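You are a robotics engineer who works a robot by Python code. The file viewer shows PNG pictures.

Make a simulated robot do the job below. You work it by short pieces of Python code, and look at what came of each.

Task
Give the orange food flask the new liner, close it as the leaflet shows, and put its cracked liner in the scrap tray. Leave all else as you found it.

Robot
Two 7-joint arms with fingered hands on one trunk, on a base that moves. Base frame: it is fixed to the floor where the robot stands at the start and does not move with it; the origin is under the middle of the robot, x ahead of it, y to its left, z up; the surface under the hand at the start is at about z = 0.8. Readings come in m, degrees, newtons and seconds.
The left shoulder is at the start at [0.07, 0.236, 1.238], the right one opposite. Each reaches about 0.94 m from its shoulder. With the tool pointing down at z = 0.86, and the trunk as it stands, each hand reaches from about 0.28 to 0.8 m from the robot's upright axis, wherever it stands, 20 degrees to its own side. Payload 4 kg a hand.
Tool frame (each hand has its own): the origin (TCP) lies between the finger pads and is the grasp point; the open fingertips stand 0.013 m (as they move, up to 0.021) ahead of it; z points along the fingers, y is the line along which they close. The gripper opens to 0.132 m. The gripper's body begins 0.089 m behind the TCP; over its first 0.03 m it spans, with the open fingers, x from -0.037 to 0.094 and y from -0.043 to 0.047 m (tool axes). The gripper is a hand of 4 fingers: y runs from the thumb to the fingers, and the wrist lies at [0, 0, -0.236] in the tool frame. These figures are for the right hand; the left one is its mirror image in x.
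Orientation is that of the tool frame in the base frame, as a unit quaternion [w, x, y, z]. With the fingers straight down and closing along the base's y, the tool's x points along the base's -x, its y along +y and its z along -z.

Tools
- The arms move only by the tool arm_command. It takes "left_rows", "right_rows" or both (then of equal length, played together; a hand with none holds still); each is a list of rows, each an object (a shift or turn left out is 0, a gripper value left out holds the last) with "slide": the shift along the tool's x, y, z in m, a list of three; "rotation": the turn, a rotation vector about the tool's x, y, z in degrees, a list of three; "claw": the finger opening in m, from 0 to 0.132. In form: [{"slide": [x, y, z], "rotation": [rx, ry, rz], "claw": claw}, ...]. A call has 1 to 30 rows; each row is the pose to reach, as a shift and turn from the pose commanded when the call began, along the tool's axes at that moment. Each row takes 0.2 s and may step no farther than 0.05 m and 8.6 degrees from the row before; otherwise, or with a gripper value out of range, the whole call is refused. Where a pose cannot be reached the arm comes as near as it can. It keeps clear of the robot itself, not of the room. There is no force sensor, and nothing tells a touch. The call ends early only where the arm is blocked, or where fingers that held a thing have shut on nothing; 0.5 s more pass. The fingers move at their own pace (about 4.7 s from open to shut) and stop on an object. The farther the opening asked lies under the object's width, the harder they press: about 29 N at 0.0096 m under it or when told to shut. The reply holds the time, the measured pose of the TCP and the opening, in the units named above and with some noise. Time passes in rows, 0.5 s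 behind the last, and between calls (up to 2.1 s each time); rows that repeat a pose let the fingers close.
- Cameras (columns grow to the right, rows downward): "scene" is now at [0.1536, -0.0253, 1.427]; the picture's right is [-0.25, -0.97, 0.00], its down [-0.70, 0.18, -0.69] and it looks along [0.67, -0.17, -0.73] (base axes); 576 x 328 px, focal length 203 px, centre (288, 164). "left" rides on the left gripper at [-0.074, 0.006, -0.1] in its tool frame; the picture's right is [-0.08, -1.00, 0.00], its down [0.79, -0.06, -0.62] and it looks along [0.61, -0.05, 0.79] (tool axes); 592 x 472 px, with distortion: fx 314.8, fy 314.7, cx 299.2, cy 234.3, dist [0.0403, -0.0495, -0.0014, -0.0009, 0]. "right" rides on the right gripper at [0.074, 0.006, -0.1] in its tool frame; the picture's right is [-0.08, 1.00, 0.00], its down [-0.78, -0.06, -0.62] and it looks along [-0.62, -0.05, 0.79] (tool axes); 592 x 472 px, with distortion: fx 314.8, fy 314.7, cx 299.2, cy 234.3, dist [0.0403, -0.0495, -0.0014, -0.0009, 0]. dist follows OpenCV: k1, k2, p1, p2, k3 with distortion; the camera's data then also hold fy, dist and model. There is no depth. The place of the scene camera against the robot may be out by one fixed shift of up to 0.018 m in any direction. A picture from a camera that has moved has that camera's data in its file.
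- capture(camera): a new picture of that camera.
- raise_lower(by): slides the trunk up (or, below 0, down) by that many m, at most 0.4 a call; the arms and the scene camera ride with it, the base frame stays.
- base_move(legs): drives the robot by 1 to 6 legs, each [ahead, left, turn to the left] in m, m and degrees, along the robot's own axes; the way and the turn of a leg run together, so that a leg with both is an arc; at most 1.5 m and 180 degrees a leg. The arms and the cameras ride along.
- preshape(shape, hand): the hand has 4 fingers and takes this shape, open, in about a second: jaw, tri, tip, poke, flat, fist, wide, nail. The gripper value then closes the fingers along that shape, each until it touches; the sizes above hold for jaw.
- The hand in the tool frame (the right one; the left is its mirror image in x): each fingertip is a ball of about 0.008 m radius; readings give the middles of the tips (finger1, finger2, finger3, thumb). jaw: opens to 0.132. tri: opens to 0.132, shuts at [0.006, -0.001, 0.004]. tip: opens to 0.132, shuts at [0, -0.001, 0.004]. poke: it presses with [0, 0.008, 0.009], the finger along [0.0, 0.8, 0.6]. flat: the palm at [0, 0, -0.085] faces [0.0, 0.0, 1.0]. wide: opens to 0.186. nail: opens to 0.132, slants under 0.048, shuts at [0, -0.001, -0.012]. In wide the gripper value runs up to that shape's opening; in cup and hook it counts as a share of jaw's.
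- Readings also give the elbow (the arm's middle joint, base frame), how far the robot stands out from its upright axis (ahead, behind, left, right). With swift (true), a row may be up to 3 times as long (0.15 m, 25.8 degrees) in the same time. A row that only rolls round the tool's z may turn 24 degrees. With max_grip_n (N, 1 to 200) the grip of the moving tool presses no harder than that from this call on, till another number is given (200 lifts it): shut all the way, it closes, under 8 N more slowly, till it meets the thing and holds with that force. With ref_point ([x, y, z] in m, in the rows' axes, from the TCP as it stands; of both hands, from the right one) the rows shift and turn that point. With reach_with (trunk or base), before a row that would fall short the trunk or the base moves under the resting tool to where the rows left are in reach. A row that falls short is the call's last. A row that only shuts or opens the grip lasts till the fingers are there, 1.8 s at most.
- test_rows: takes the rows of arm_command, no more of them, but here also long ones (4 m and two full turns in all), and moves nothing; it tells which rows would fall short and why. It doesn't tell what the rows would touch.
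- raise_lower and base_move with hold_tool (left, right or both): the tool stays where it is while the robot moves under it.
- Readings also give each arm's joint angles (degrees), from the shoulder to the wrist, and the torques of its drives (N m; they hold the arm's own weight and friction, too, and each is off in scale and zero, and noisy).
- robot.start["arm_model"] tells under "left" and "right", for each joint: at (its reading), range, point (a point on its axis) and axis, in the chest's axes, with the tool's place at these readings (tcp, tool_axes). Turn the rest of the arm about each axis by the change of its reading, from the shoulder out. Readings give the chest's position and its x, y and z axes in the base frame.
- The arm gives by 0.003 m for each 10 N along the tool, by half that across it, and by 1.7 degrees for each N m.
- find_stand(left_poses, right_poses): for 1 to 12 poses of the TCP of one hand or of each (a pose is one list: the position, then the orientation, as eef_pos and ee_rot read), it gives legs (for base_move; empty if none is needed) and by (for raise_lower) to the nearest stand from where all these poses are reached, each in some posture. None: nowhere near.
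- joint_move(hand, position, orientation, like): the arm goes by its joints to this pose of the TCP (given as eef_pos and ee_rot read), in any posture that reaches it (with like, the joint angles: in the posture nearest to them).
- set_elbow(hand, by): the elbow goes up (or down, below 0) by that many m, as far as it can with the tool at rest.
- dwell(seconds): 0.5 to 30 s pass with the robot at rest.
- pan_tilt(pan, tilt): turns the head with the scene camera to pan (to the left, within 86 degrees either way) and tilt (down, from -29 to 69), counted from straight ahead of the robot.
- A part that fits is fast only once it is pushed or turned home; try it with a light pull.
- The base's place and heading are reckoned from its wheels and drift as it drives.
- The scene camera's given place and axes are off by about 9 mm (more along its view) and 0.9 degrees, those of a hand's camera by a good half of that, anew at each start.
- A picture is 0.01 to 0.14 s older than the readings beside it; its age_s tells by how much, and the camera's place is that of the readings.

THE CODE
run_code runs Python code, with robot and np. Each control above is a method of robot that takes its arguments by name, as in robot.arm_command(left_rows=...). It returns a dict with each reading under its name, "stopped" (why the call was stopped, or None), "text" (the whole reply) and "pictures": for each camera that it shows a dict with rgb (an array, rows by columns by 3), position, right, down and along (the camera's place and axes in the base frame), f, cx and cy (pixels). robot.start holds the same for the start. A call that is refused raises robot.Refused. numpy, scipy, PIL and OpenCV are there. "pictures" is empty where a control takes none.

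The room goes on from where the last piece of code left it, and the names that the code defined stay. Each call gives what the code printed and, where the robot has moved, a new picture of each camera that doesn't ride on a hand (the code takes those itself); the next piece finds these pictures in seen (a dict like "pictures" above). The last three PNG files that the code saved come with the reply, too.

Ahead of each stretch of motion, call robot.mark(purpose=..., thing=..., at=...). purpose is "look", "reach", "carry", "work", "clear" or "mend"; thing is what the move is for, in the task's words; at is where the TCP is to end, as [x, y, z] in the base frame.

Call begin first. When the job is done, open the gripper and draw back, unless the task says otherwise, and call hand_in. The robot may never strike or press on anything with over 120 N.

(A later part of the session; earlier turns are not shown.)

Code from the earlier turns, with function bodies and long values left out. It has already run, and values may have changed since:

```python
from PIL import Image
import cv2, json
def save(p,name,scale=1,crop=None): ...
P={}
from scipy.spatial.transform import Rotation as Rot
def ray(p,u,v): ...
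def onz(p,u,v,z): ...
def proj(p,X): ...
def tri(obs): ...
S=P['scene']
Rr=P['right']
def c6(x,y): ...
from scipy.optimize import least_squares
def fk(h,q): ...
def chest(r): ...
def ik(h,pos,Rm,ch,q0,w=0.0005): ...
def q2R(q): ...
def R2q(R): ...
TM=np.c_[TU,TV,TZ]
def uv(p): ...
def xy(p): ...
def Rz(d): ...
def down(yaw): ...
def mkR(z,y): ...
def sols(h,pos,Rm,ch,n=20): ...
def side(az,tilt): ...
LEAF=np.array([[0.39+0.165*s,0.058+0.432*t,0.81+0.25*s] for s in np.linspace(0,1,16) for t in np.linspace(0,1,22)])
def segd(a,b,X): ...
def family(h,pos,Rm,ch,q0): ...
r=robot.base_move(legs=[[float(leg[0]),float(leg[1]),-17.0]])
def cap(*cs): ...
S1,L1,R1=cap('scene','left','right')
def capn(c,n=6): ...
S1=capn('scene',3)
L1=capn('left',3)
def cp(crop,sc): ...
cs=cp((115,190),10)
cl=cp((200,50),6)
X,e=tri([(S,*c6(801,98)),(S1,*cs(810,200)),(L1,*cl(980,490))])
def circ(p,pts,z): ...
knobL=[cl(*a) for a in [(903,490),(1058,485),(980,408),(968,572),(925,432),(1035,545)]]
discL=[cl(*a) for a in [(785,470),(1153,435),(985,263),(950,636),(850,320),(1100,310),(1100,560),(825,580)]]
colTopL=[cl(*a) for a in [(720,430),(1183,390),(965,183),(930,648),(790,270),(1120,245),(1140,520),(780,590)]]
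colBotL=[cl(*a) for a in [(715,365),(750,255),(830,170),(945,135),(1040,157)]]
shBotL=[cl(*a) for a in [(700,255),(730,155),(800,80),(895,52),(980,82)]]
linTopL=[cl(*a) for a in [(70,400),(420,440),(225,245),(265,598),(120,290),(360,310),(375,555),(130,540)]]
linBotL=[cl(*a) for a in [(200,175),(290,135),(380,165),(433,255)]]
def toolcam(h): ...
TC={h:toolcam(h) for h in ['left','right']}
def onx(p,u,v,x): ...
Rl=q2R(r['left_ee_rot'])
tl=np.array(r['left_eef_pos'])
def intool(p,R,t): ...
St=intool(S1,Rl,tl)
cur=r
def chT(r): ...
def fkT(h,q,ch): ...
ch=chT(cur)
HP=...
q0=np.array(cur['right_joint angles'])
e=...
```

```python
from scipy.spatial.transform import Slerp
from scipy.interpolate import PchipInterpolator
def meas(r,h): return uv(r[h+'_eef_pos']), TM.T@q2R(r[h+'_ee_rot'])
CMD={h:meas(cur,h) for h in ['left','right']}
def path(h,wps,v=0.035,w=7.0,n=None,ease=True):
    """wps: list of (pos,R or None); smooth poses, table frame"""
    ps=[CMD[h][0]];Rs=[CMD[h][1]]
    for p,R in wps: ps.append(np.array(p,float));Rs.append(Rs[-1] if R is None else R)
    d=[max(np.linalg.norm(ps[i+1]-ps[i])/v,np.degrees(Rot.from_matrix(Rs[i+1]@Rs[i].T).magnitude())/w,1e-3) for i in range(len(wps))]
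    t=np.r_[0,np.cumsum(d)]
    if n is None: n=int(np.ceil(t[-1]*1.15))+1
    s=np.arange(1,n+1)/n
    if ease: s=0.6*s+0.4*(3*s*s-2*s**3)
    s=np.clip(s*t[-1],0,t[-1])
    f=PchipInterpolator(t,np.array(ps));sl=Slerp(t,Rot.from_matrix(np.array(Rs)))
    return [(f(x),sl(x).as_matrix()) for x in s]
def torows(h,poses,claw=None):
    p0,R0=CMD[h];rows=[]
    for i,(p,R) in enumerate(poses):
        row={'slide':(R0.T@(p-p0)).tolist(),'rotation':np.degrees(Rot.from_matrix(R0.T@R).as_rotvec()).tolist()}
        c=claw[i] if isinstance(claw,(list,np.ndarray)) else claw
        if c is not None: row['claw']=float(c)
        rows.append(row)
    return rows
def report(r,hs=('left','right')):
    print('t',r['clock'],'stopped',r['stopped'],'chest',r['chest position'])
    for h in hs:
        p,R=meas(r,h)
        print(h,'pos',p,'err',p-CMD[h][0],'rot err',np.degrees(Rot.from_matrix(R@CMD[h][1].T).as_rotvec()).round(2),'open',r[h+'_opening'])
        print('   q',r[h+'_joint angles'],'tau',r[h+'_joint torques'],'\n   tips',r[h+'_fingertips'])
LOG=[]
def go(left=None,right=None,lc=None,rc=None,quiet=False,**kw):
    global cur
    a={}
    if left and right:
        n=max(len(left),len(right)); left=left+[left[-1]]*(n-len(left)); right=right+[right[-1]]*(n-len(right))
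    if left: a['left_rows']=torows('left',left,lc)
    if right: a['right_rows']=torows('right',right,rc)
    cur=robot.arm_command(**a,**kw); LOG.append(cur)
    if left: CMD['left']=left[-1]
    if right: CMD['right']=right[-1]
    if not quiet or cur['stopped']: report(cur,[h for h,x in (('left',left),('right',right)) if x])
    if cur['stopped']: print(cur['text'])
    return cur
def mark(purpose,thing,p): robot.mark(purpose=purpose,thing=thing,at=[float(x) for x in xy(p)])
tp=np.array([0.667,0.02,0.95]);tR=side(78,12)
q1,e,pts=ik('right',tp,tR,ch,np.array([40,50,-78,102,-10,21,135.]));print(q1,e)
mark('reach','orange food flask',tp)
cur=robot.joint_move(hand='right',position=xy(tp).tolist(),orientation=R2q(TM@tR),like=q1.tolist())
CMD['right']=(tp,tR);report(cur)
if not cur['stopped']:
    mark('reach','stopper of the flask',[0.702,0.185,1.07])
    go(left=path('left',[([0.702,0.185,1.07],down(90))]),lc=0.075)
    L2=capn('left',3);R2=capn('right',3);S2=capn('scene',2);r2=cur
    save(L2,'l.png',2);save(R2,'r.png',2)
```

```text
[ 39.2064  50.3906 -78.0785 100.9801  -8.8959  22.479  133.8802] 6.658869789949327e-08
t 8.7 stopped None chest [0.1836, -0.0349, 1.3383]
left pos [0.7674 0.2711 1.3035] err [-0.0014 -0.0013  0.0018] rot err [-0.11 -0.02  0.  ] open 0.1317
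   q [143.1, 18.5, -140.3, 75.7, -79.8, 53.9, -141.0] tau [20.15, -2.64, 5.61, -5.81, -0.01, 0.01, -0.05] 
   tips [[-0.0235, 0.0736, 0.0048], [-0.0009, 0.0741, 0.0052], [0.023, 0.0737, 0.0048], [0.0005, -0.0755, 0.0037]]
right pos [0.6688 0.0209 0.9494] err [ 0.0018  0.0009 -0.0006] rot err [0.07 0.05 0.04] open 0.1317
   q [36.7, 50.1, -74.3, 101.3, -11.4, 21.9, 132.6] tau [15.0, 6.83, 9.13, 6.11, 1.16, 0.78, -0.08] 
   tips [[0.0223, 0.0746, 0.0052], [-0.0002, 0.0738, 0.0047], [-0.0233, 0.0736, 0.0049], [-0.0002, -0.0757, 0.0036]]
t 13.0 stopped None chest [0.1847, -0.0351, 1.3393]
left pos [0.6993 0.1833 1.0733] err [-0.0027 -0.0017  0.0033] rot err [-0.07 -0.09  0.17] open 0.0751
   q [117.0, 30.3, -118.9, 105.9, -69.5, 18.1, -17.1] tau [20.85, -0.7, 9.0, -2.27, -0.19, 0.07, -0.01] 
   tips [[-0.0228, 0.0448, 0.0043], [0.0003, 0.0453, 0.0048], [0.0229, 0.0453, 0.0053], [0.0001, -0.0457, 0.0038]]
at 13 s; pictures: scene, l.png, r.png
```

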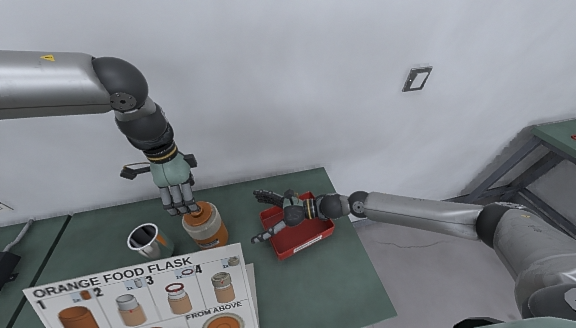

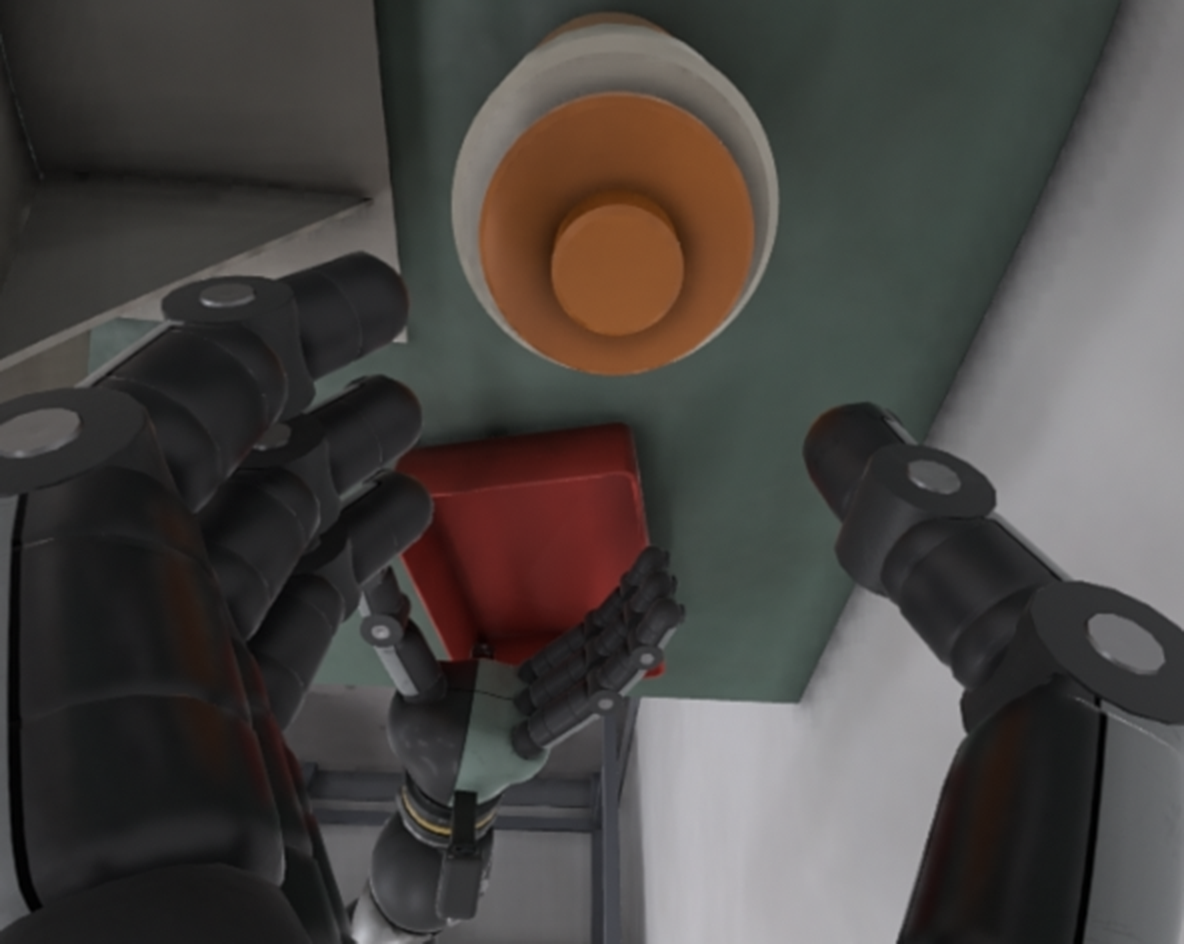

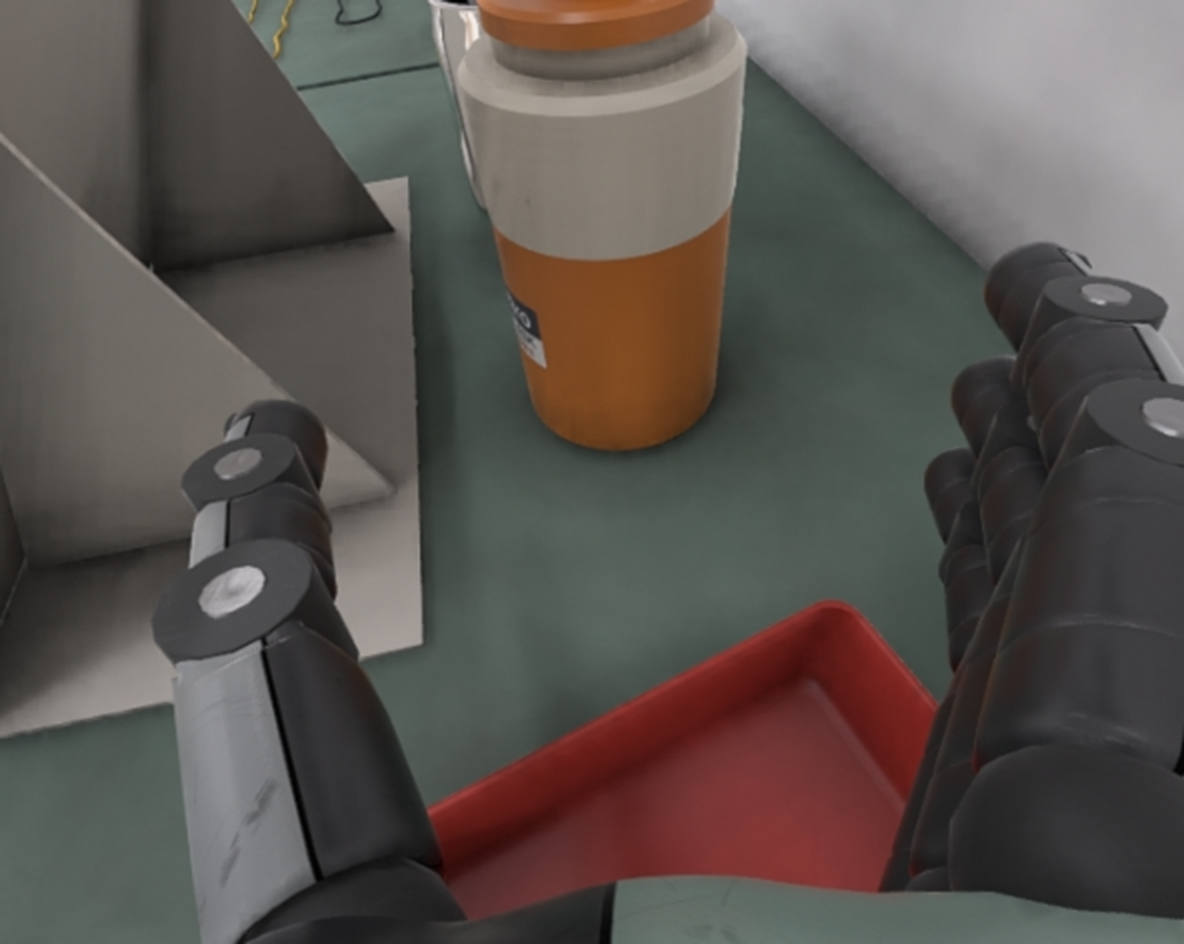

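```python
from scipy.ndimage import map_coordinates, gaussian_filter
from PIL import ImageDraw
def toT(p):
    d=dict(p)
    for k in ['position','right','down','along']: d[k]=TM.T@np.array(p[k])
    return d
CAL={'left':np.zeros(6),'right':np.zeros(6),'scene':np.zeros(6)}
def cal(p,c):
    if isinstance(c,str): c=CAL[c]
    d=toT(p); M=np.c_[d['right'],d['down'],d['along']]
    d['position']=d['position']+M@c[:3]; M=M@Rot.from_rotvec(c[3:]).as_matrix()
    d['right'],d['down'],d['along']=M.T
    return d
def snap(p,pts,nrm,w=2.5,sig=0.7):
    im=gaussian_filter(np.array(p['rgb'],float),(sig,sig,0)); out=[];st=[]
    s=np.arange(-w,w+.01,0.1)
    for a,n in zip(pts,nrm):
        n=np.array(n)/np.linalg.norm(n); t=np.array([-n[1],n[0]])
        prof=0
        for k in (-1,0,1):
            Q=np.array(a)+s[:,None]*n+k*t
            prof=prof+np.stack([map_coordinates(im[...,c],[Q[:,1],Q[:,0]],order=1,mode='nearest') for c in range(3)],1)/3
        g=np.linalg.norm(prof[10:]-prof[:-10],axis=1); i=np.argmax(g); out.append(np.array(a)+s[i+5]*n); st.append(g[i])
    return np.array(out),np.array(st)
def snapc(p,pts,c,w=2.5):
    pts=np.array(pts,float); return snap(p,pts,pts-np.array(c),w)[0]
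h2=lambda L_:[(x/2-0.5,y/2-0.5) for x,y in L_]
def overlay(p,name,sets,scale=2,crop=None,lines=()):
    im=Image.fromarray(np.array(p['rgb']).astype(np.uint8)); crop=crop or (0,0,im.width,im.height)
    im=im.crop(crop); im=im.resize((int(im.width*scale),int(im.height*scale)),Image.LANCZOS); d=ImageDraw.Draw(im)
    cols=['cyan','yellow','lime','magenta','red','blue','white']
    for i,s in enumerate(sets):
        for x,y in s:
            X=(x+.5-crop[0])*scale;Y=(y+.5-crop[1])*scale; d.ellipse([X-1.2,Y-1.2,X+1.2,Y+1.2],fill=cols[i%7])
    im.save(name)
def ring(c,z,r,n=60,a0=0,a1=360):
    a=np.radians(np.linspace(a0,a1,n,endpoint=False)); return np.c_[c[0]+r*np.cos(a),c[1]+r*np.sin(a),np.full(n,z)]
OBS=[]  # (picture, cam, circle name, pixels)
OBS.append((L2,'left','knob',snapc(L2,h2([(552,270),(684,268),(618,336),(570,315),(666,315),(590,330),(645,330),(556,290),(680,290)]),(309,135))))
OBS.append((L2,'left','disc',snapc(L2,h2([(480,236),(754,232),(617,93),(620,374),(520,133),(712,131),(520,330),(717,328),(565,102),(670,102),(490,180),(744,180)]),(309,117))))
OBS.append((L2,'left','coltop',snapc(L2,h2([(452,205),(779,200),(460,150),(769,145),(490,95),(737,92),(465,268),(766,265),(485,303),(742,305)]),(308,102))))
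OBS.append((L2,'left','shbot',snapc(L2,h2([(608,12),(570,20),(645,18)]),(304,60))))
OBS.append((R2,'right','colbot',snapc(R2,h2([(520,247),(560,257),(600,260),(650,255),(700,238),(720,222)]),(305,60))))
OBS.append((R2,'right','coltop',snapc(R2,h2([(480,103),(520,113),(570,115),(630,111),(690,94),(730,70)]),(300,0),2)))
OBS.append((R2,'right','shbot',snapc(R2,h2([(545,425),(580,445),(620,451),(660,444),(695,423)]),(311,180))))
OBS.append((R2,'right','discbot',snapc(R2,h2([(495,40),(530,48),(570,50),(620,46),(670,35),(700,21)]),(297,-40))))
OBS.append((L1,'left','disc',snapc(L1,discL,cl(970,457),1.5)))
OBS.append((L1,'left','knob',snapc(L1,[cl(*a) for a in [(903,490),(1058,485),(980,408),(925,432),(1035,432)]],cl(980,490),1.2)))
OBS.append((L1,'left','coltop',snapc(L1,[cl(*a) for a in [(720,430),(1183,390),(1160,290),(1140,520),(780,590),(740,520),(1070,590)]],cl(950,420),1.5)))
OBS.append((L1,'left','colbot',snapc(L1,colBotL,cl(930,360),1.5)))
OBS.append((L1,'left','shbot',snapc(L1,shBotL,cl(880,260),1.5)))
OBS.append((S1,'scene','colbot',snapc(S1,[cs(*a) for a in [(800,495),(860,503),(940,480),(1010,430),(1055,360)]],cs(900,340),1.2)))
OBS.append((S1,'scene','disc',snapc(S1,[cs(*a) for a in [(690,250),(730,180),(790,128),(860,112)]],cs(822,235),1.2)))
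OBS.append((S1,'scene','lintop',snapc(S1,[cs(*a) for a in [(115,520),(150,430),(230,360),(330,333),(410,365),(418,450),(350,550),(270,592),(190,605),(135,575)]],cs(270,468),1.0)))
OBS.append((L1,'left','lintop',snapc(L1,linTopL,cl(245,422),1.2)))
TIPS=[]
ft=np.array(r2['left_fingertips'])
Rl2=q2R(r2['left_ee_rot'])
for i,(c,pts) in enumerate([((360,302),[(372,255),(395,270),(408,297),(403,325),(390,342)]),((380,417),[(385,377),(408,388),(421,413),(416,437)]),((398,508),[(410,477),(426,489),(433,508),(428,526)]),((848,450),[(830,410),(812,425),(804,450),(807,472)])]):
    TIPS.append(('left',np.array([[-0.023,0.0453,0.005],[0,0.0453,0.005],[0.023,0.0453,0.005],[0,-0.0457,0.004]])[i],snapc(L2,h2(pts),np.array(c)/2)))
for i,(c,pts) in enumerate([((1040,300),[(986,295),(992,272),(1010,252),(1035,243)]),((992,400),[(952,398),(958,376),(975,362),(995,357)]),((960,487),[(925,485),(930,464),(945,452),(960,449)]),((280,447),[(327,445),(320,420),(300,404),(275,400)])]):
    TIPS.append(('right',np.array([[0.023,0.074,0.005],[0,0.074,0.005],[-0.023,0.074,0.005],[0,-0.0756,0.004]])[i],snapc(R2,h2(pts),np.array(c)/2)))
overlay(L2,'l.png',[o[3] for o in OBS if o[0] is L2]+[t[2] for t in TIPS if t[0]=='left'],3,(100,0,500,380))
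overlay(R2,'r.png',[o[3] for o in OBS if o[0] is R2]+[t[2] for t in TIPS if t[0]=='right'],3,(60,0,560,350))
for h,p in [('left',L2),('right',R2)]:
    t=intool(p,q2R(r2[h+'_ee_rot']),np.array(r2[h+'_eef_pos']));print(t['position'],t['right'],t['along'])
for i in range(4): print(cap('left')[0]['position'],cap('right')[0]['position'])
print(r2['text'])
```

```text
[-0.0737  0.0056 -0.1   ] [-0.0771 -0.997   0.0007] [ 0.6154 -0.0471  0.7868]
[ 0.0739  0.005  -0.0993] [-0.0784  0.9969 -0.0007] [-0.6142 -0.0479  0.7877]
[0.7382 0.0431 1.1732] [ 0.6092 -0.2516  1.0416]
[0.7382 0.0431 1.1732] [ 0.6092 -0.2516  1.0416]
[0.7382 0.0431 1.1732] [ 0.6092 -0.2516  1.0416]
[0.7382 0.0431 1.1732] [ 0.6092 -0.2516  1.0416]
clock: 13.0
left_eef_pos: [0.7223, -0.0292, 1.0733]
left_ee_rot: [0.0, -0.596, 0.803, -0.001]
left_opening: 0.0751
left_shape: jaw
left_fingertips: [[-0.0228, 0.0448, 0.0043], [0.0003, 0.0453, 0.0048], [0.0229, 0.0453, 0.0053], [0.0001, -0.0457, 0.0038]]
left_joint angles: [117.0, 30.3, -118.9, 105.9, -69.5, 18.1, -17.1]
left_joint torques: [20.85, -0.7, 9.0, -2.27, -0.19, 0.07, -0.01]
left_elbow: [0.6339, 0.233, 1.467]
right_eef_pos: [0.6445, -0.1778, 0.9486]
right_ee_rot: [-0.319, 0.67, 0.394, 0.542]
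right_opening: 0.1317
right_shape: jaw
right_fingertips: [[0.0223, 0.0746, 0.0052], [-0.0002, 0.0738, 0.0047], [-0.0233, 0.0736, 0.0049], [-0.0002, -0.0757, 0.0036]]
right_joint angles: [36.5, 50.0, -74.3, 101.1, -11.3, 22.0, 132.4]
right_joint torques: [15.5, 6.39, 9.03, 6.15, 1.27, 0.83, -0.04]
right_elbow: [0.2563, -0.5605, 1.1455]
left joints allow a turn about the tool's z of: [160.0, -190.0]
trunk travel left (down, up): [-0.818, 0.122]
robot x, y, heading: [0.1799, -0.0328, -16.6]
stands out: [0.595, 0.288, 0.463, 0.561]
chest position: [0.1847, -0.0351, 1.3393]
chest axes: [[0.9579, -0.2869, -0.0034], [0.2869, 0.958, 0.0004], [0.0031, -0.0014, 1.0]]
head pan, tilt: [-14.2, 46.4]
at 13 s; pictures: l.png, r.png
```

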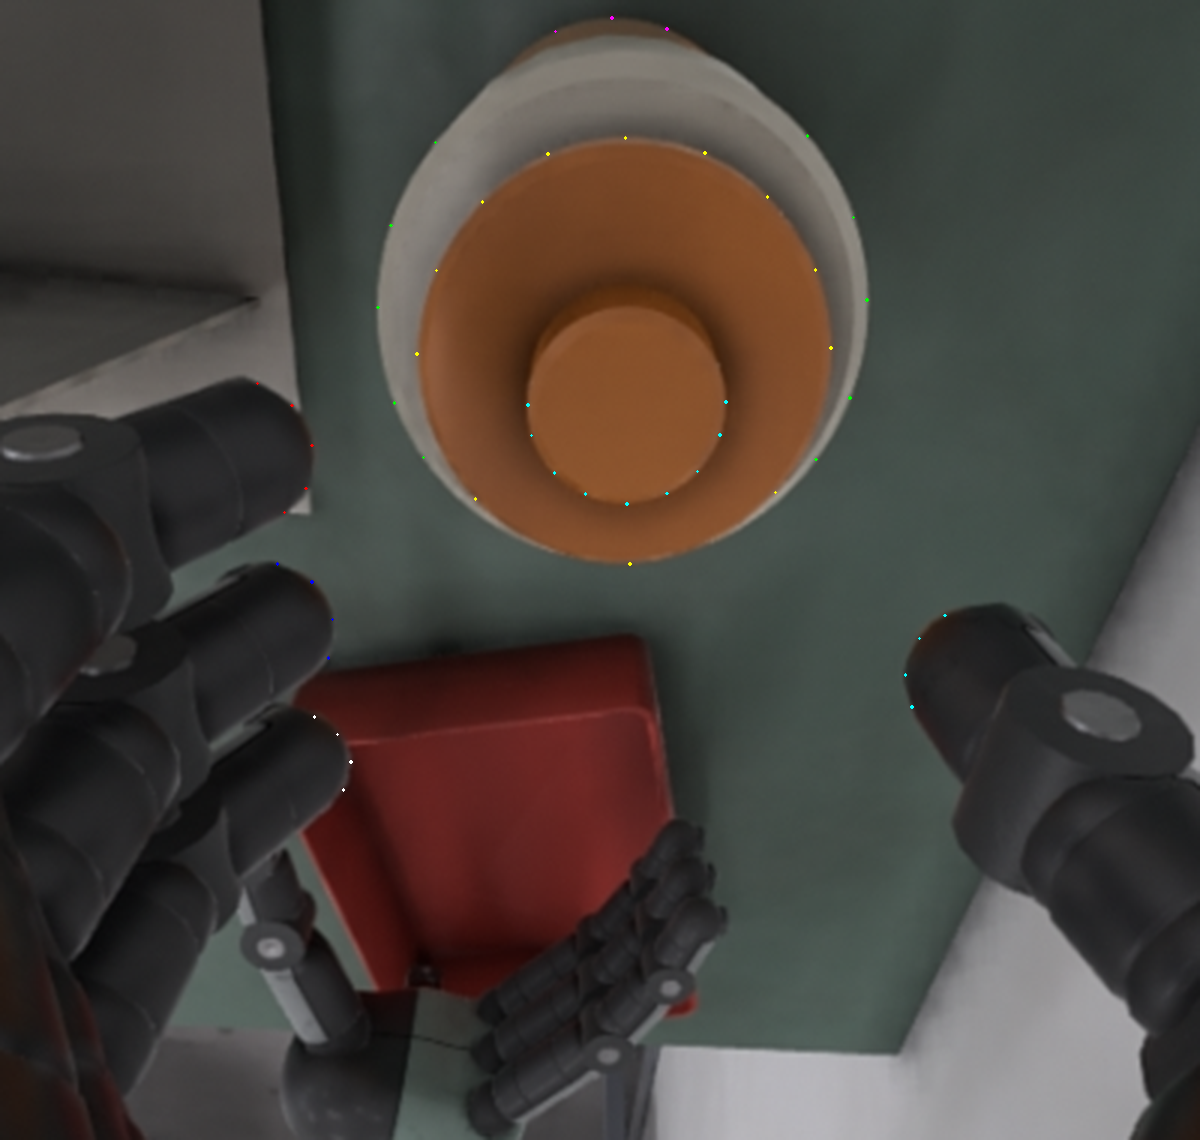

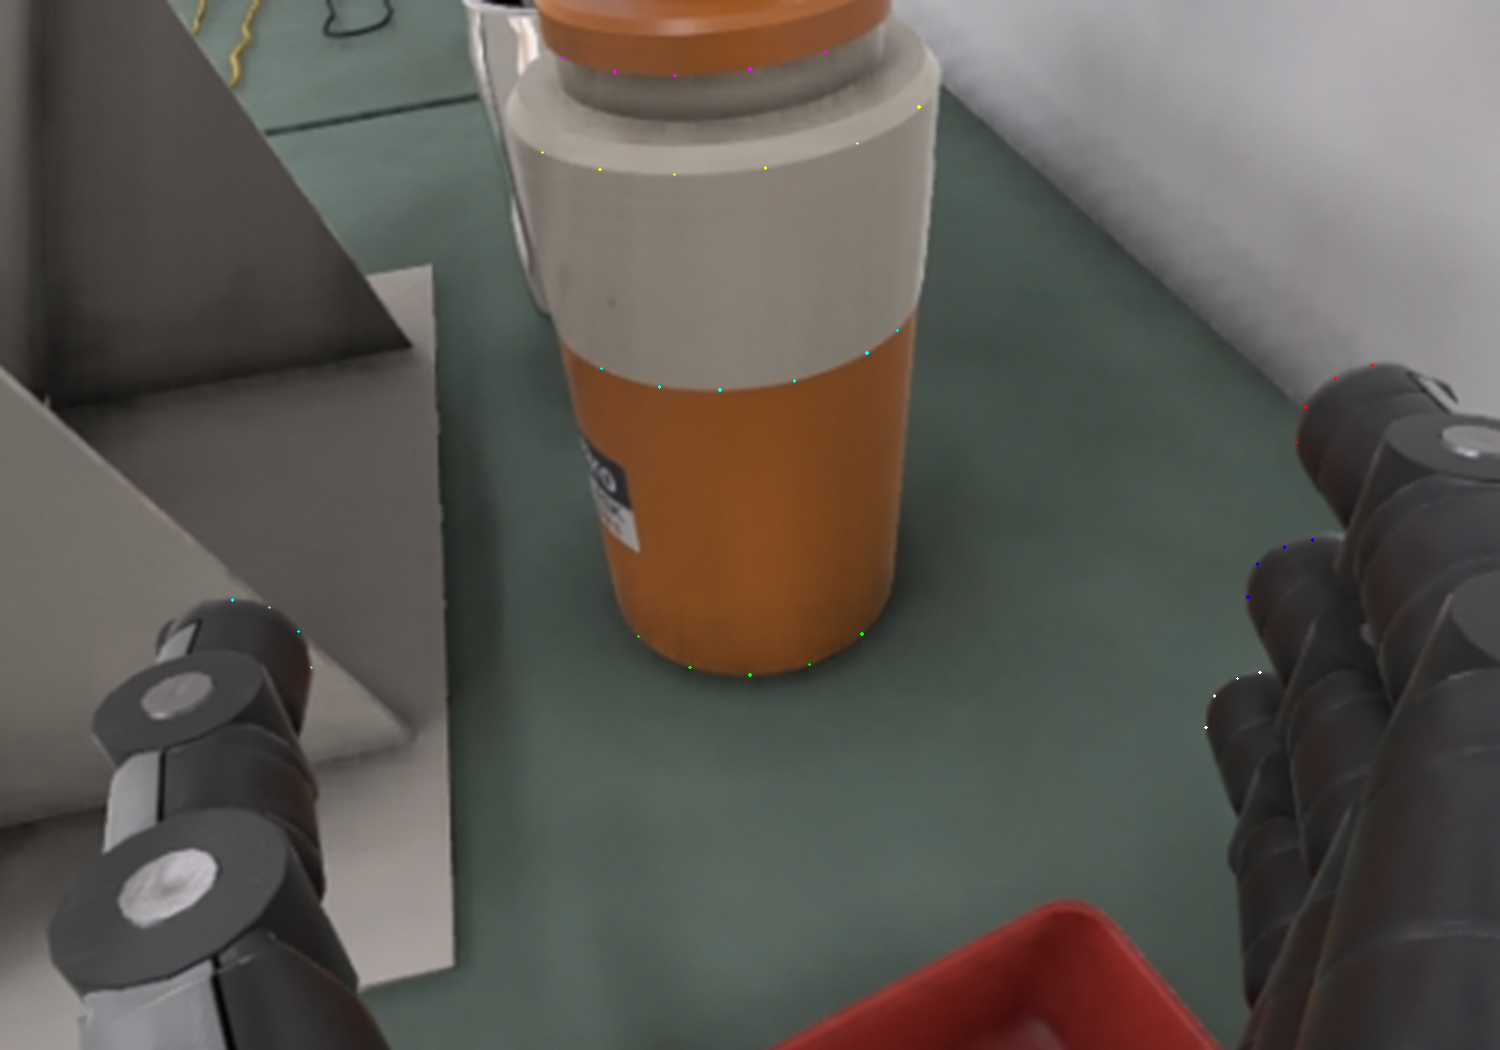

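```python
def nomcam(h):
    s=-1 if h=='left' else 1
    d=dict(P[h]); d['position']=np.array([s*0.0741,0.0056,-0.1])
    al=np.array([-s*0.615,-0.047,0.7872]);al/=np.linalg.norm(al); ri=np.array([-0.0762,s*0.9971,0]);ri-=al*(al@ri);ri/=np.linalg.norm(ri)
    d['right'],d['along'],d['down']=ri,al,np.cross(al,ri); return d
NC={h:nomcam(h) for h in ['left','right']}
def app(d,c):
    d=dict(d); M=np.c_[d['right'],d['down'],d['along']]
    d['position']=d['position']+M@c[:3]; M=M@Rot.from_rotvec(c[3:]).as_matrix()
    d['right'],d['down'],d['along']=M.T; return d
def rays(p,px):
    px=np.array(px,float)
    if p.get('dist') is not None:
        K=np.array([[p['f'],0,p['cx']],[0,p['fy'],p['cy']],[0,0,1.]])
        n=cv2.undistortPoints(px[:,None,:],K,np.array(p['dist'],float))[:,0]
    else: n=(px-[p['cx'],p['cy']])/p['f']
    d=p['along']+n[:,:1]*p['right']+n[:,1:]*p['down']; return p['position'],d/np.linalg.norm(d,axis=1)[:,None]
def cres(p,px,c,z,r):
    o,d=rays(p,px); t=(z-o[2])/d[:,2]; X=o+d*t[:,None]; v=X[:,:2]-c; n=np.linalg.norm(v,axis=1); u=v/n[:,None]
    Y=np.c_[c+u*r,np.full(len(u),z)]; tg=np.c_[-u[:,1],u[:,0],np.zeros(len(u))]; m=np.cross(tg,d); m/=np.linalg.norm(m,axis=1)[:,None]
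    return np.sum((Y-o)*m,1)/t*p['f']
PTS={'footR':[(L1,'left',796,319),(L2,'left',407,342),(R2,'right',423,644),(S1,'scene',633/2.5*2,659/2.5*2)],
 'footL':[(L1,'left',372,279),(R2,'right',408,177)],
 'gusR':[(L1,'left',712,318),(L2,'left',372,199),(R2,'right',396,489)],
 'gusL':[(L1,'left',463,296),(R2,'right',394,231)],
 'tbr':[(L2,'left',800,702),(R1,'right',547,376),(S1,'scene',810/2.5*2,418/2.5*2)],
 'tray':[(L2,'left',636,475),(R2,'right',832,602),(L1,'left',919,181),(R1,'right',1007,111)],
 'rf1':[(L2,'left',668,612)]}
pics=[L1,L2,R1,R2]
names=['cu','cv','knob_z','knob_r','disc_z','disc_r','discbot_z','coltop_z','col_r','colbot_z','shbot_z','shbot_r','lu','lv','lintop_z','lintop_r','tipr','thr']
x0=np.r_[[.702,.185,1.004,.017,.987,.04,.978,.96,.052,.91,.803,.05,.683,.35,.952,.04,.0085,.0095],np.zeros(18+6*len(pics))]
def unpack(x):
    g=dict(zip(names,x)); k=len(names)
    C={'left':x[k:k+6],'right':x[k+6:k+12],'scene':x[k+12:k+18]}; N=x[k+18:].reshape(-1,6)
    return g,C,N
def getp(p,cam,C,N):
    c=C[cam].copy()
    for i,q in enumerate(pics):
        if q is p: c=c+N[i]
    return cal(p,c)
def circpar(g,n):
    c=np.array([g['cu'],g['cv']])
    return {'knob':(c,g['knob_z'],g['knob_r']),'disc':(c,g['disc_z'],g['disc_r']),'discbot':(c,g['discbot_z'],g['disc_r']),'coltop':(c,g['coltop_z'],g['col_r']),'colbot':(c,g['colbot_z'],g['col_r']),'shbot':(c,g['shbot_z'],g['shbot_r']),'lintop':(np.array([g['lu'],g['lv']]),g['lintop_z'],g['lintop_r'])}[n]
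def resid(x,pr=False):
    g,C,N=unpack(x);R_=[]
    for p,cam,n,px in OBS:
        e=cres(getp(p,cam,C,N),px,*circpar(g,n))/0.6; R_.append(e)
        if pr: print(cam,n,(e*0.6).round(1))
    for cam,c,px in TIPS:
        o,d=rays(app(NC[cam],C[cam]),px); v=c-o; dist=np.linalg.norm(np.cross(d,v),axis=1)
        e=(dist-(g['thr'] if c[1]<0 else g['tipr']))/0.0008; R_.append(e)
        if pr: print('tip',cam,(e*0.8).round(1))
    for n,ob in PTS.items():
        o=[(getp(p,cam,C,N),u/2-.5,v/2-.5) for p,cam,u,v in ob]
        if n=='rf1': a,b=meas(r2,'right'); X=a+b@np.array([.023,.074,.005]); s=2.0
        else: X=tri(o)[0]; s=1.0
        e=np.concatenate([proj(p,X)[0]-[u,v] for p,u,v in o]); R_.append(e/s)
        if pr: print(n,X,e.round(1))
    sg=np.array([.003,.003,.004,.006,.006,.006])
    R_+= [C['left']/sg,C['right']/sg,C['scene']/sg/2,(N/np.array([.0008]*3+[.0012]*3)).ravel(),[(g['tipr']-.008)/.0007,(g['thr']-.0085)/.0007]]
    return np.concatenate(R_)
s=least_squares(resid,x0,x_scale=0.003,loss='soft_l1');resid(s.x,True)
G,C_,N_=unpack(s.x);CAL.update(C_)
sd=np.sqrt(np.diag(np.linalg.inv(s.jac.T@s.jac)))
print({k:(round(float(v),4),round(float(e),4)) for (k,v),e in zip(G.items(),sd)});print(C_);print(N_)
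```

```text
left knob [ 0.3  0.6  0.2 -0.1 -0.1 -0.4 -0.1  0.3  0.2]
left disc [ 0.  -0.3  0.6  0.7 -0.5 -0.3 -0.2 -0.1  0.6  0.6 -0.7 -0.5]
left coltop [-0.3 -0.3 -0.2 -0.2 -0.  -0.2  0.   0.1  0.1  0.1]
left shbot [ 0.  0. -0.]
right colbot [-0.3  0.  -0.2  0.1  0.1  0.2]
right coltop [ 0.1  0.2 -0.   0.2 -0.  -0.5]
right shbot [-0.1  0.  -0.1  0.1  0.1]
right discbot [-0.2 -0.   0.1 -0.   0.1 -0.1]
left disc [ 0.3  0.9 -0.  -0.3 -0.2  0.1  0.5  0. ]
left knob [-0.7 -1.   0.1 -0.3 -1.2]
left coltop [ 0.9  0.   0.1  0.4  0.4  0.2 -0.1]
left colbot [ 0.2  0.2 -0.1 -0.3  0.7]
left shbot [-0.2 -0.   0.   0.2  0. ]
scene colbot [ 0.1 -0.1  0.   0.1 -0.1]
scene disc [-0.   0.1  0.1  0.2]
scene lintop [-0.   0.2  0.2  0.2 -0.1  0.1  0.3 -0.   0.1 -0. ]
left lintop [ 0.   0.3 -0.  -0.1  0.1 -0.5 -0.  -0.2]
tip left [ 0.2  0.2 -0.  -0.2 -0.4]
tip left [ 0.3  0.1 -0.   0.2]
tip left [-0.5 -0.4  0.2  0. ]
tip left [ 0.2 -0.1 -0.2 -0. ]
tip right [-0.1  0.2  0.3  0.2]
tip right [-0.3  0.2 -0.2 -0.3]
tip right [-0.2  0.1  0.1  0.2]
tip right [ 0.4 -0.1 -0.1  0.1]
footR [0.5828 0.0612 0.8013] [ 0.2 -0.3  0.2 -0.1 -1.1  0.4 -0.2 -0. ]
footL [0.59   0.4816 0.8034] [-0.  0.  0. -0.]
gusR [0.575  0.1468 0.8028] [-0.3  1.1  1.4  0.1  0.9  0.2]
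gusL [0.579  0.3953 0.8042] [-0.1  0.9  1.1  0.2]
tbr [ 0.9439 -0.3242  0.7961] [-0.3 -0.2  0.1  0.2  0.  -0.1]
tray [0.7297 0.0133 0.858 ] [-1.6 -2.5  1.8 -1.7  2.  -0.2  0.   0.3]
rf1 [0.7427 0.0124 0.97  ] [0.5 1.1]
{'cu': (0.7001, 0.0007), 'cv': (0.1891, 0.0008), 'knob_z': (1.001, 0.0012), 'knob_r': (0.0176, 0.0003), 'disc_z': (0.9834, 0.0012), 'disc_r': (0.0402, 0.0003), 'discbot_z': (0.9766, 0.001), 'coltop_z': (0.9622, 0.001), 'col_r': (0.0516, 0.0003), 'colbot_z': (0.9123, 0.0011), 'shbot_z': (0.804, 0.0018), 'shbot_r': (0.0508, 0.0006), 'lu': (0.6826, 0.0012), 'lv': (0.3518, 0.0012), 'lintop_z': (0.9482, 0.0025), 'lintop_r': (0.0404, 0.0004), 'tipr': (0.008, 0.0004), 'thr': (0.0087, 0.0004)}
{'left': array([-0.0032,  0.0016,  0.0063,  0.0078, -0.0017,  0.0017]), 'right': array([-0.0064,  0.0033, -0.0051, -0.0089, -0.0038, -0.0073]), 'scene': array([-0.003 ,  0.0041,  0.0054, -0.0025, -0.0036, -0.0053])}
[[ 0.0002 -0.0001 -0.     -0.0003  0.0002 -0.0001]
 [-0.0004 -0.0002 -0.0002  0.0007 -0.0003  0.0002]
 [-0.0002 -0.0001  0.0001 -0.     -0.0002 -0.0002]
 [ 0.0004 -0.0003 -0.0003 -0.      0.0002 -0.0001]]
at 13 s; pictures: none, as the robot has not moved
```

```python
CMD['left']=(CMD['left'][0]+[-0.0023,-0.0015,0.0028],CMD['left'][1])
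CMD['right']=(np.array([0.6682,0.0198,0.9493]),CMD['right'][1])
FC=np.array([0.7001,0.1891])
RH=side(78,13); hp=np.r_[FC,0.870]-RH@np.array([0,-0.0005,0.002])
mark('reach','orange food flask (hold its shell) and its stopper',hp)
pr_=path('right',[(hp-RH[:,2]*0.075+[0,0,0.008],RH),(hp,RH)],n=12)
pl_=path('left',[(np.r_[FC,1.000],None)],n=12)
go(left=pl_,right=pr_,lc=0.058)
if not cur['stopped']:
    go(right=[CMD['right']]*2,rc=0.0,max_grip_n=25)
L3=capn('left',2);R3=capn('right',2);r3=cur
save(L3,'l.png',2);save(R3,'r.png',2)
```

```text
t 16.2 stopped None chest [0.1833, -0.0336, 1.3376]
left pos [0.7    0.1909 0.9998] err [-0.0001  0.0018 -0.0002] rot err [-0.07 -0.09  0.17] open 0.0576
   q [110.0, 29.9, -122.8, 104.7, -63.9, 11.0, -17.9] tau [21.36, -0.62, 8.47, -1.59, -0.11, 0.08, -0.07] 
   tips [[-0.0233, 0.0372, 0.0047], [0.0006, 0.0374, 0.0051], [0.0229, 0.037, 0.0055], [0.0006, -0.0385, 0.0026]]
right pos [0.6999 0.188  0.871 ] err [-0.0003  0.001   0.0006] rot err [0.01 0.14 0.03] open 0.1317
   q [37.9, 20.8, -78.3, 75.1, -10.7, 17.8, 126.8] tau [17.18, -0.25, 8.05, 6.93, 1.16, 0.81, -0.05] 
   tips [[0.0223, 0.0746, 0.0052], [-0.0002, 0.0738, 0.0047], [-0.0233, 0.0736, 0.0049], [-0.0002, -0.0757, 0.0036]]
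t 18.8 stopped None chest [0.1834, -0.0338, 1.3376]
right pos [0.6991 0.1862 0.8713] err [-0.0011 -0.0009  0.0009] rot err [0.17 0.21 0.06] open 0.0931
   q [37.8, 20.9, -78.3, 75.2, -10.7, 17.8, 126.8] tau [17.59, -0.8, 7.2, 7.06, 0.71, 1.07, -0.05] 
   tips [[0.0224, 0.054, 0.0054], [-0.0009, 0.0535, 0.006], [-0.0238, 0.0539, 0.0047], [-0.0002, -0.0579, 0.0033]]
at 19 s; pictures: scene, l.png, r.png
```

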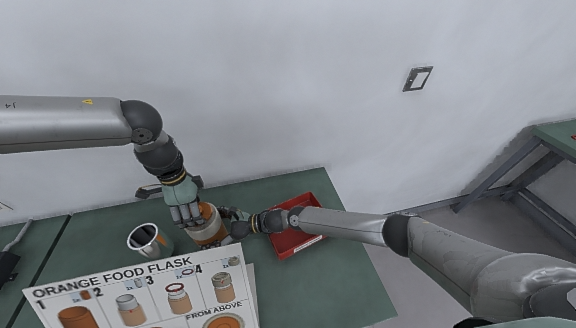

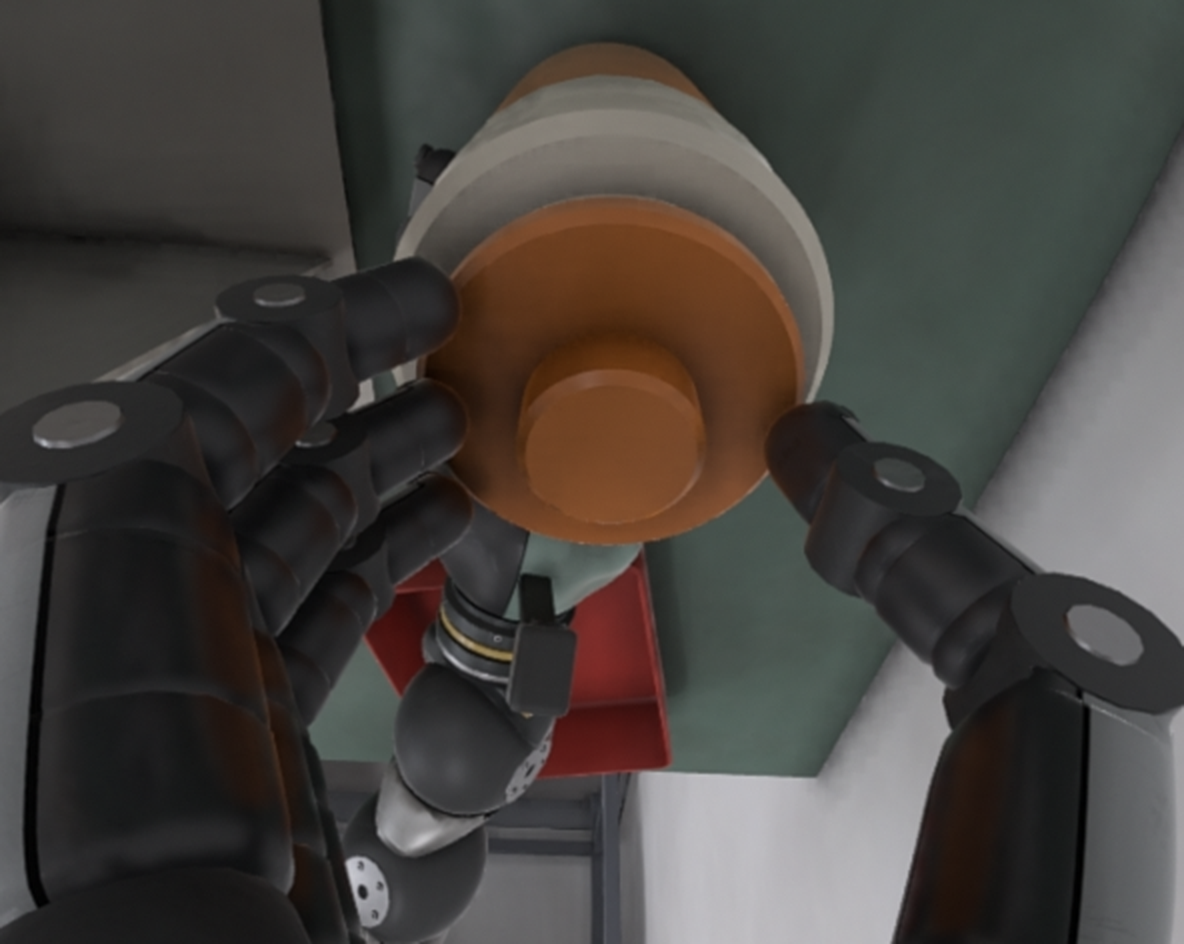

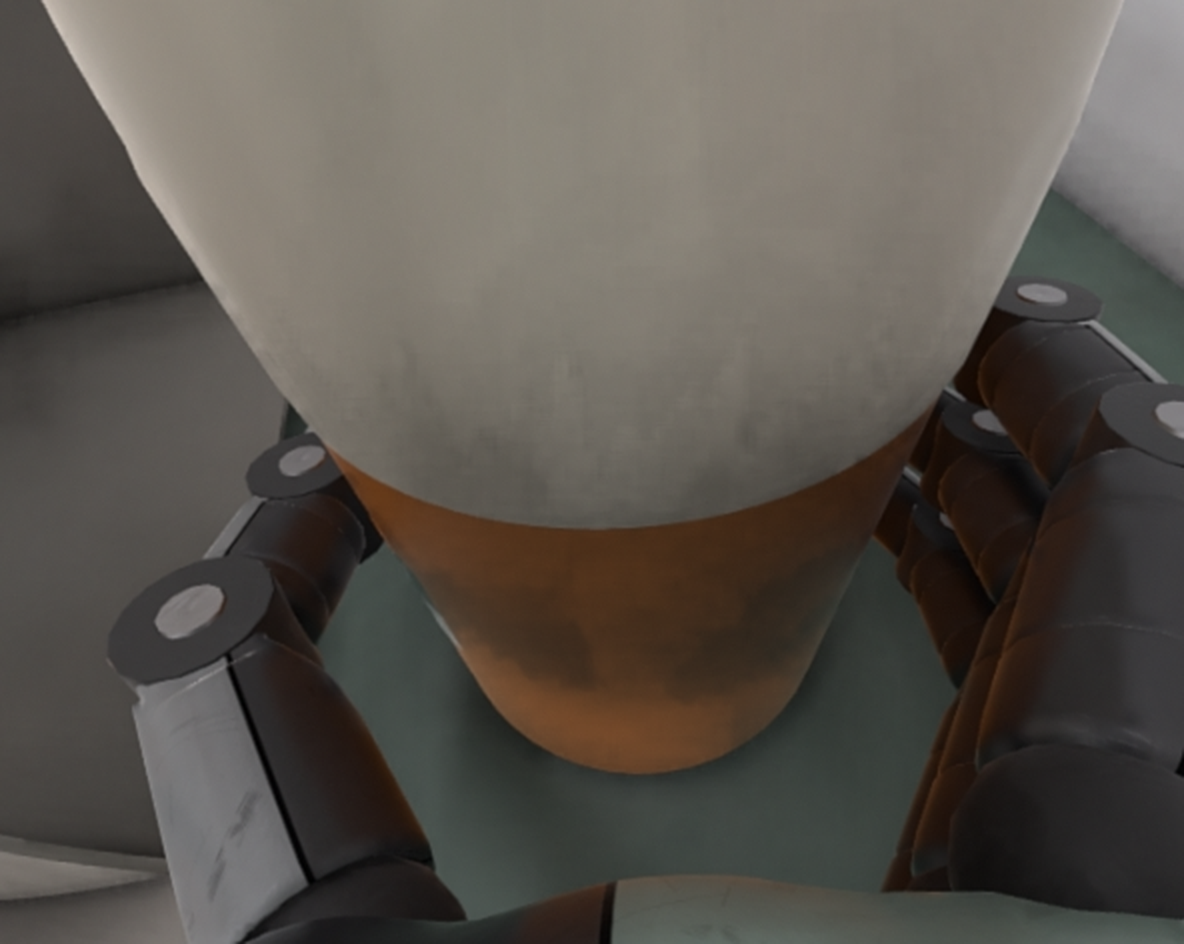

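```python
def camAt(p,h,pose=None):
    t,R=pose if pose is not None else CMD[h]
    d=app(NC[h],CAL[h]); d['rgb']=p['rgb']
    d['position']=t+R@d['position']
    for k in ['right','down','along']: d[k]=R@d[k]
    return d
def fitc(p,c,z,r,free='c',a0=0,a1=360,ws=(6,3,2),minst=2.0,n=72):
    c=np.array(c,float)
    for w in ws:
        A=proj(p,ring(c,z,r,n,a0,a1));B=proj(p,ring(c,z,r,n,a0+0.5,a1+0.5))-A;Nn=np.c_[-B[:,1],B[:,0]]
        H,W=p['rgb'].shape[:2]; ok=(A[:,0]>4)&(A[:,0]<W-5)&(A[:,1]>4)&(A[:,1]<H-5)
        px,st=snap(p,A[ok],Nn[ok],w); px=px[st>minst]
        def un(x): return x[:2],(x[2] if 'z' in free else z),(x[3] if 'r' in free else r)
        s=least_squares(lambda x:cres(p,px,*un(x)),np.r_[c,z,r],loss='cauchy',f_scale=0.7,x_scale=0.001)
        c,z,r=un(s.x)
    inl=np.abs(s.fun)<1.2
    return np.r_[c,z,r],px[inl]
p=camAt(L3,'left');sets=[]
for n,z,rr in [('knob',1.000,.0176),('disc',.982,.0402),('col',.9622,.0516)]:
    f,px=fitc(p,FC,z,rr,'cr');print(n,f,len(px));sets.append(px)
overlay(p,'l.png',sets+[proj(p,ring(FC,.9123,.0516,30,30,150)),proj(p,ring(FC,.804,.0508,30,30,150))],3,(130,0,480,320))
p=camAt(R3,'right')
for n,z,rr in [('colbot',.9123,.0516),('sh',.804,.0508)]:
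    f,px=fitc(p,FC,z,rr,'cr',215,300);print(n,f,len(px));sets.append(px)
overlay(p,'r.png',sets[-2:]+[proj(p,ring(FC,z,.0516)) for z in (.9123,.93,.95,.962)]+[proj(p,ring(FC,z,.0508)) for z in (.804,.85,.88)],2)
```

```text
knob [0.6991 0.188  1.     0.018 ] 64
disc [0.6989 0.1875 0.982  0.0411] 52
col [0.6992 0.1879 0.9622 0.0515] 49
colbot [0.6982 0.1881 0.9123 0.0511] 71
sh [0.6992 0.1888 0.804  0.051 ] 72
at 19 s; pictures: l.png, r.png
```

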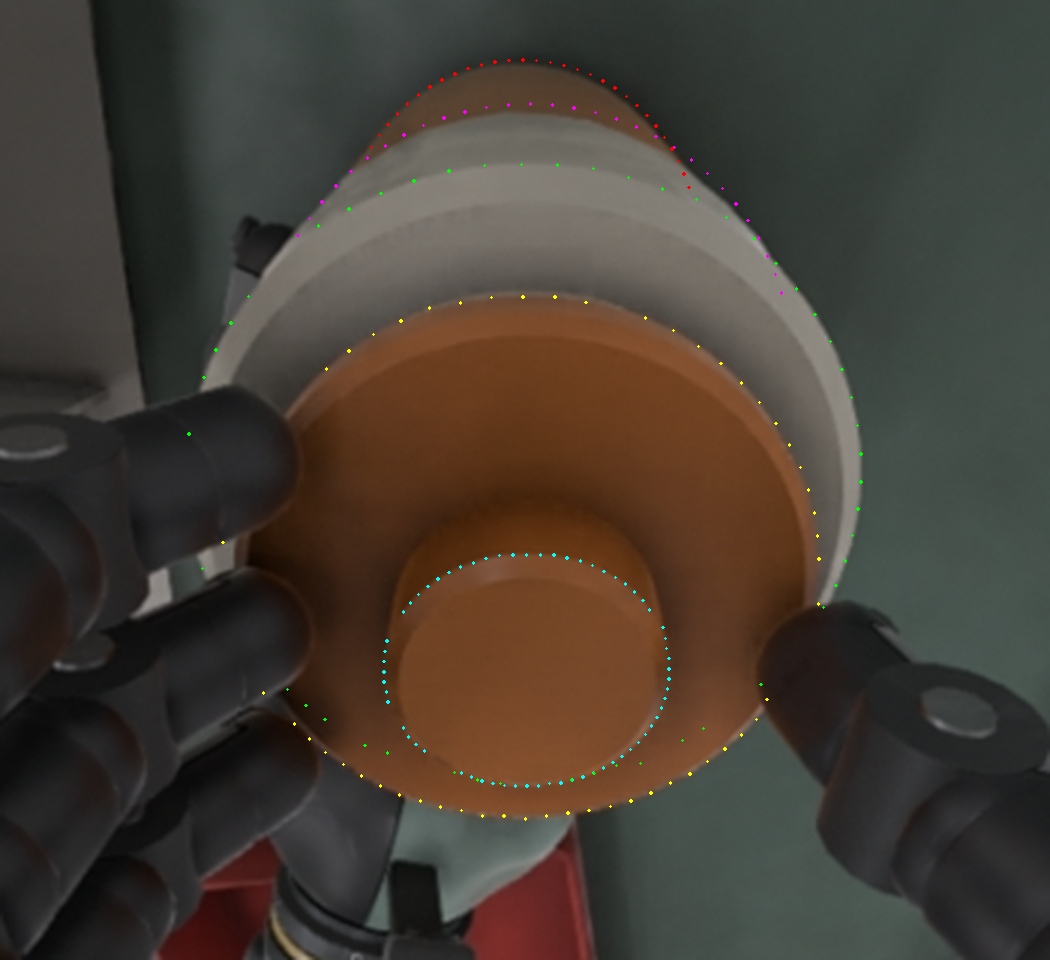

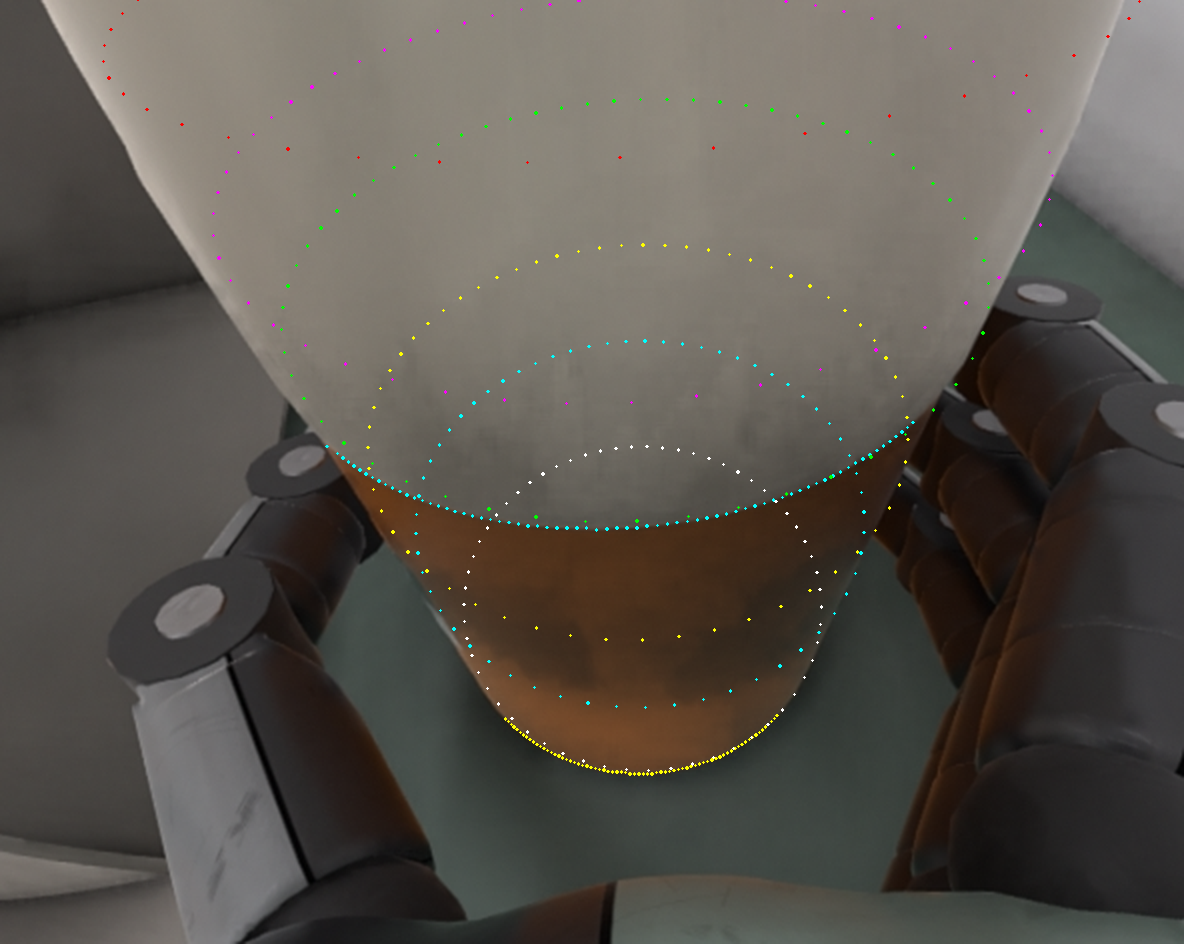

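```python
FC=np.array([0.699,0.188])
def wrench(r,h,r0):
    ch=chT(r);q=np.array(r[h+'_joint angles']);a,b,pts,axs=fk(h,q)
    J=np.r_[np.cross(axs,a-pts).T,axs.T]
    dt=np.array(r[h+'_joint torques'])-np.array(r0[h+'_joint torques'])
    W=np.array([1,1,1,1,4,4,8.])
    A=np.r_[J.T*W[:,None],np.c_[np.zeros((3,3)),np.eye(3)*1.0]]
    F=-np.linalg.lstsq(A,np.r_[dt*W,0,0,0],rcond=None)[0]
    return (ch[1]@F[:3]).round(1),(ch[1]@F[3:]).round(2)
gS=np.r_[FC+[-0.0004,0],1.0]
mark('reach','stopper of the flask',gS)
go(left=[(gS,down(90))]*3,lc=0.0,max_grip_n=20); rA=cur
mark('work','stopper of the flask (pull out)',gS+[0,0,0.014])
go(left=path('left',[(gS+[0,0,0.014],None)],n=5))
print(wrench(cur,'left',rA),wrench(cur,'right',rA))
L4=capn('left',2);R4=capn('right',1)
save(L4,'l.png',2);save(R4,'r.png',1)
```

```text
t 19.8 stopped None chest [0.1834, -0.0338, 1.3376]
left pos [0.6974 0.1898 1.0004] err [-0.0012  0.0018  0.0004] rot err [-0.07 -0.09  0.17] open 0.0373
   q [110.0, 29.9, -122.6, 104.9, -64.0, 10.9, -17.6] tau [20.84, -1.4, 8.56, -1.58, -0.03, 0.1, -0.05] 
   tips [[-0.0233, 0.0269, 0.0054], [-0.0005, 0.0262, 0.005], [0.0227, 0.0257, 0.0054], [0.0002, -0.0286, 0.0037]]
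t 21.4 stopped None chest [0.1833, -0.0337, 1.3376]
left pos [0.6991 0.1918 1.0127] err [ 0.0005  0.0038 -0.0013] rot err [-0.07 -0.09  0.17] open 0.0199
   q [111.3, 30.2, -121.9, 105.4, -65.1, 12.1, -17.5] tau [20.98, -1.75, 8.92, -1.85, -0.09, 0.08, -0.08] 
   tips [[-0.0227, 0.0048, 0.0047], [0.0, 0.0227, 0.0048], [0.0233, 0.0053, 0.0037], [-0.0003, -0.0226, 0.0026]]
(array([-0.5,  0.5, -0.5]), array([-0.2 , -0.11,  0.03])) (array([ 0.1,  1.3, -1.2]), array([ 0.16, -0.02,  0.06]))
at 22 s; pictures: scene, l.png, r.png
```

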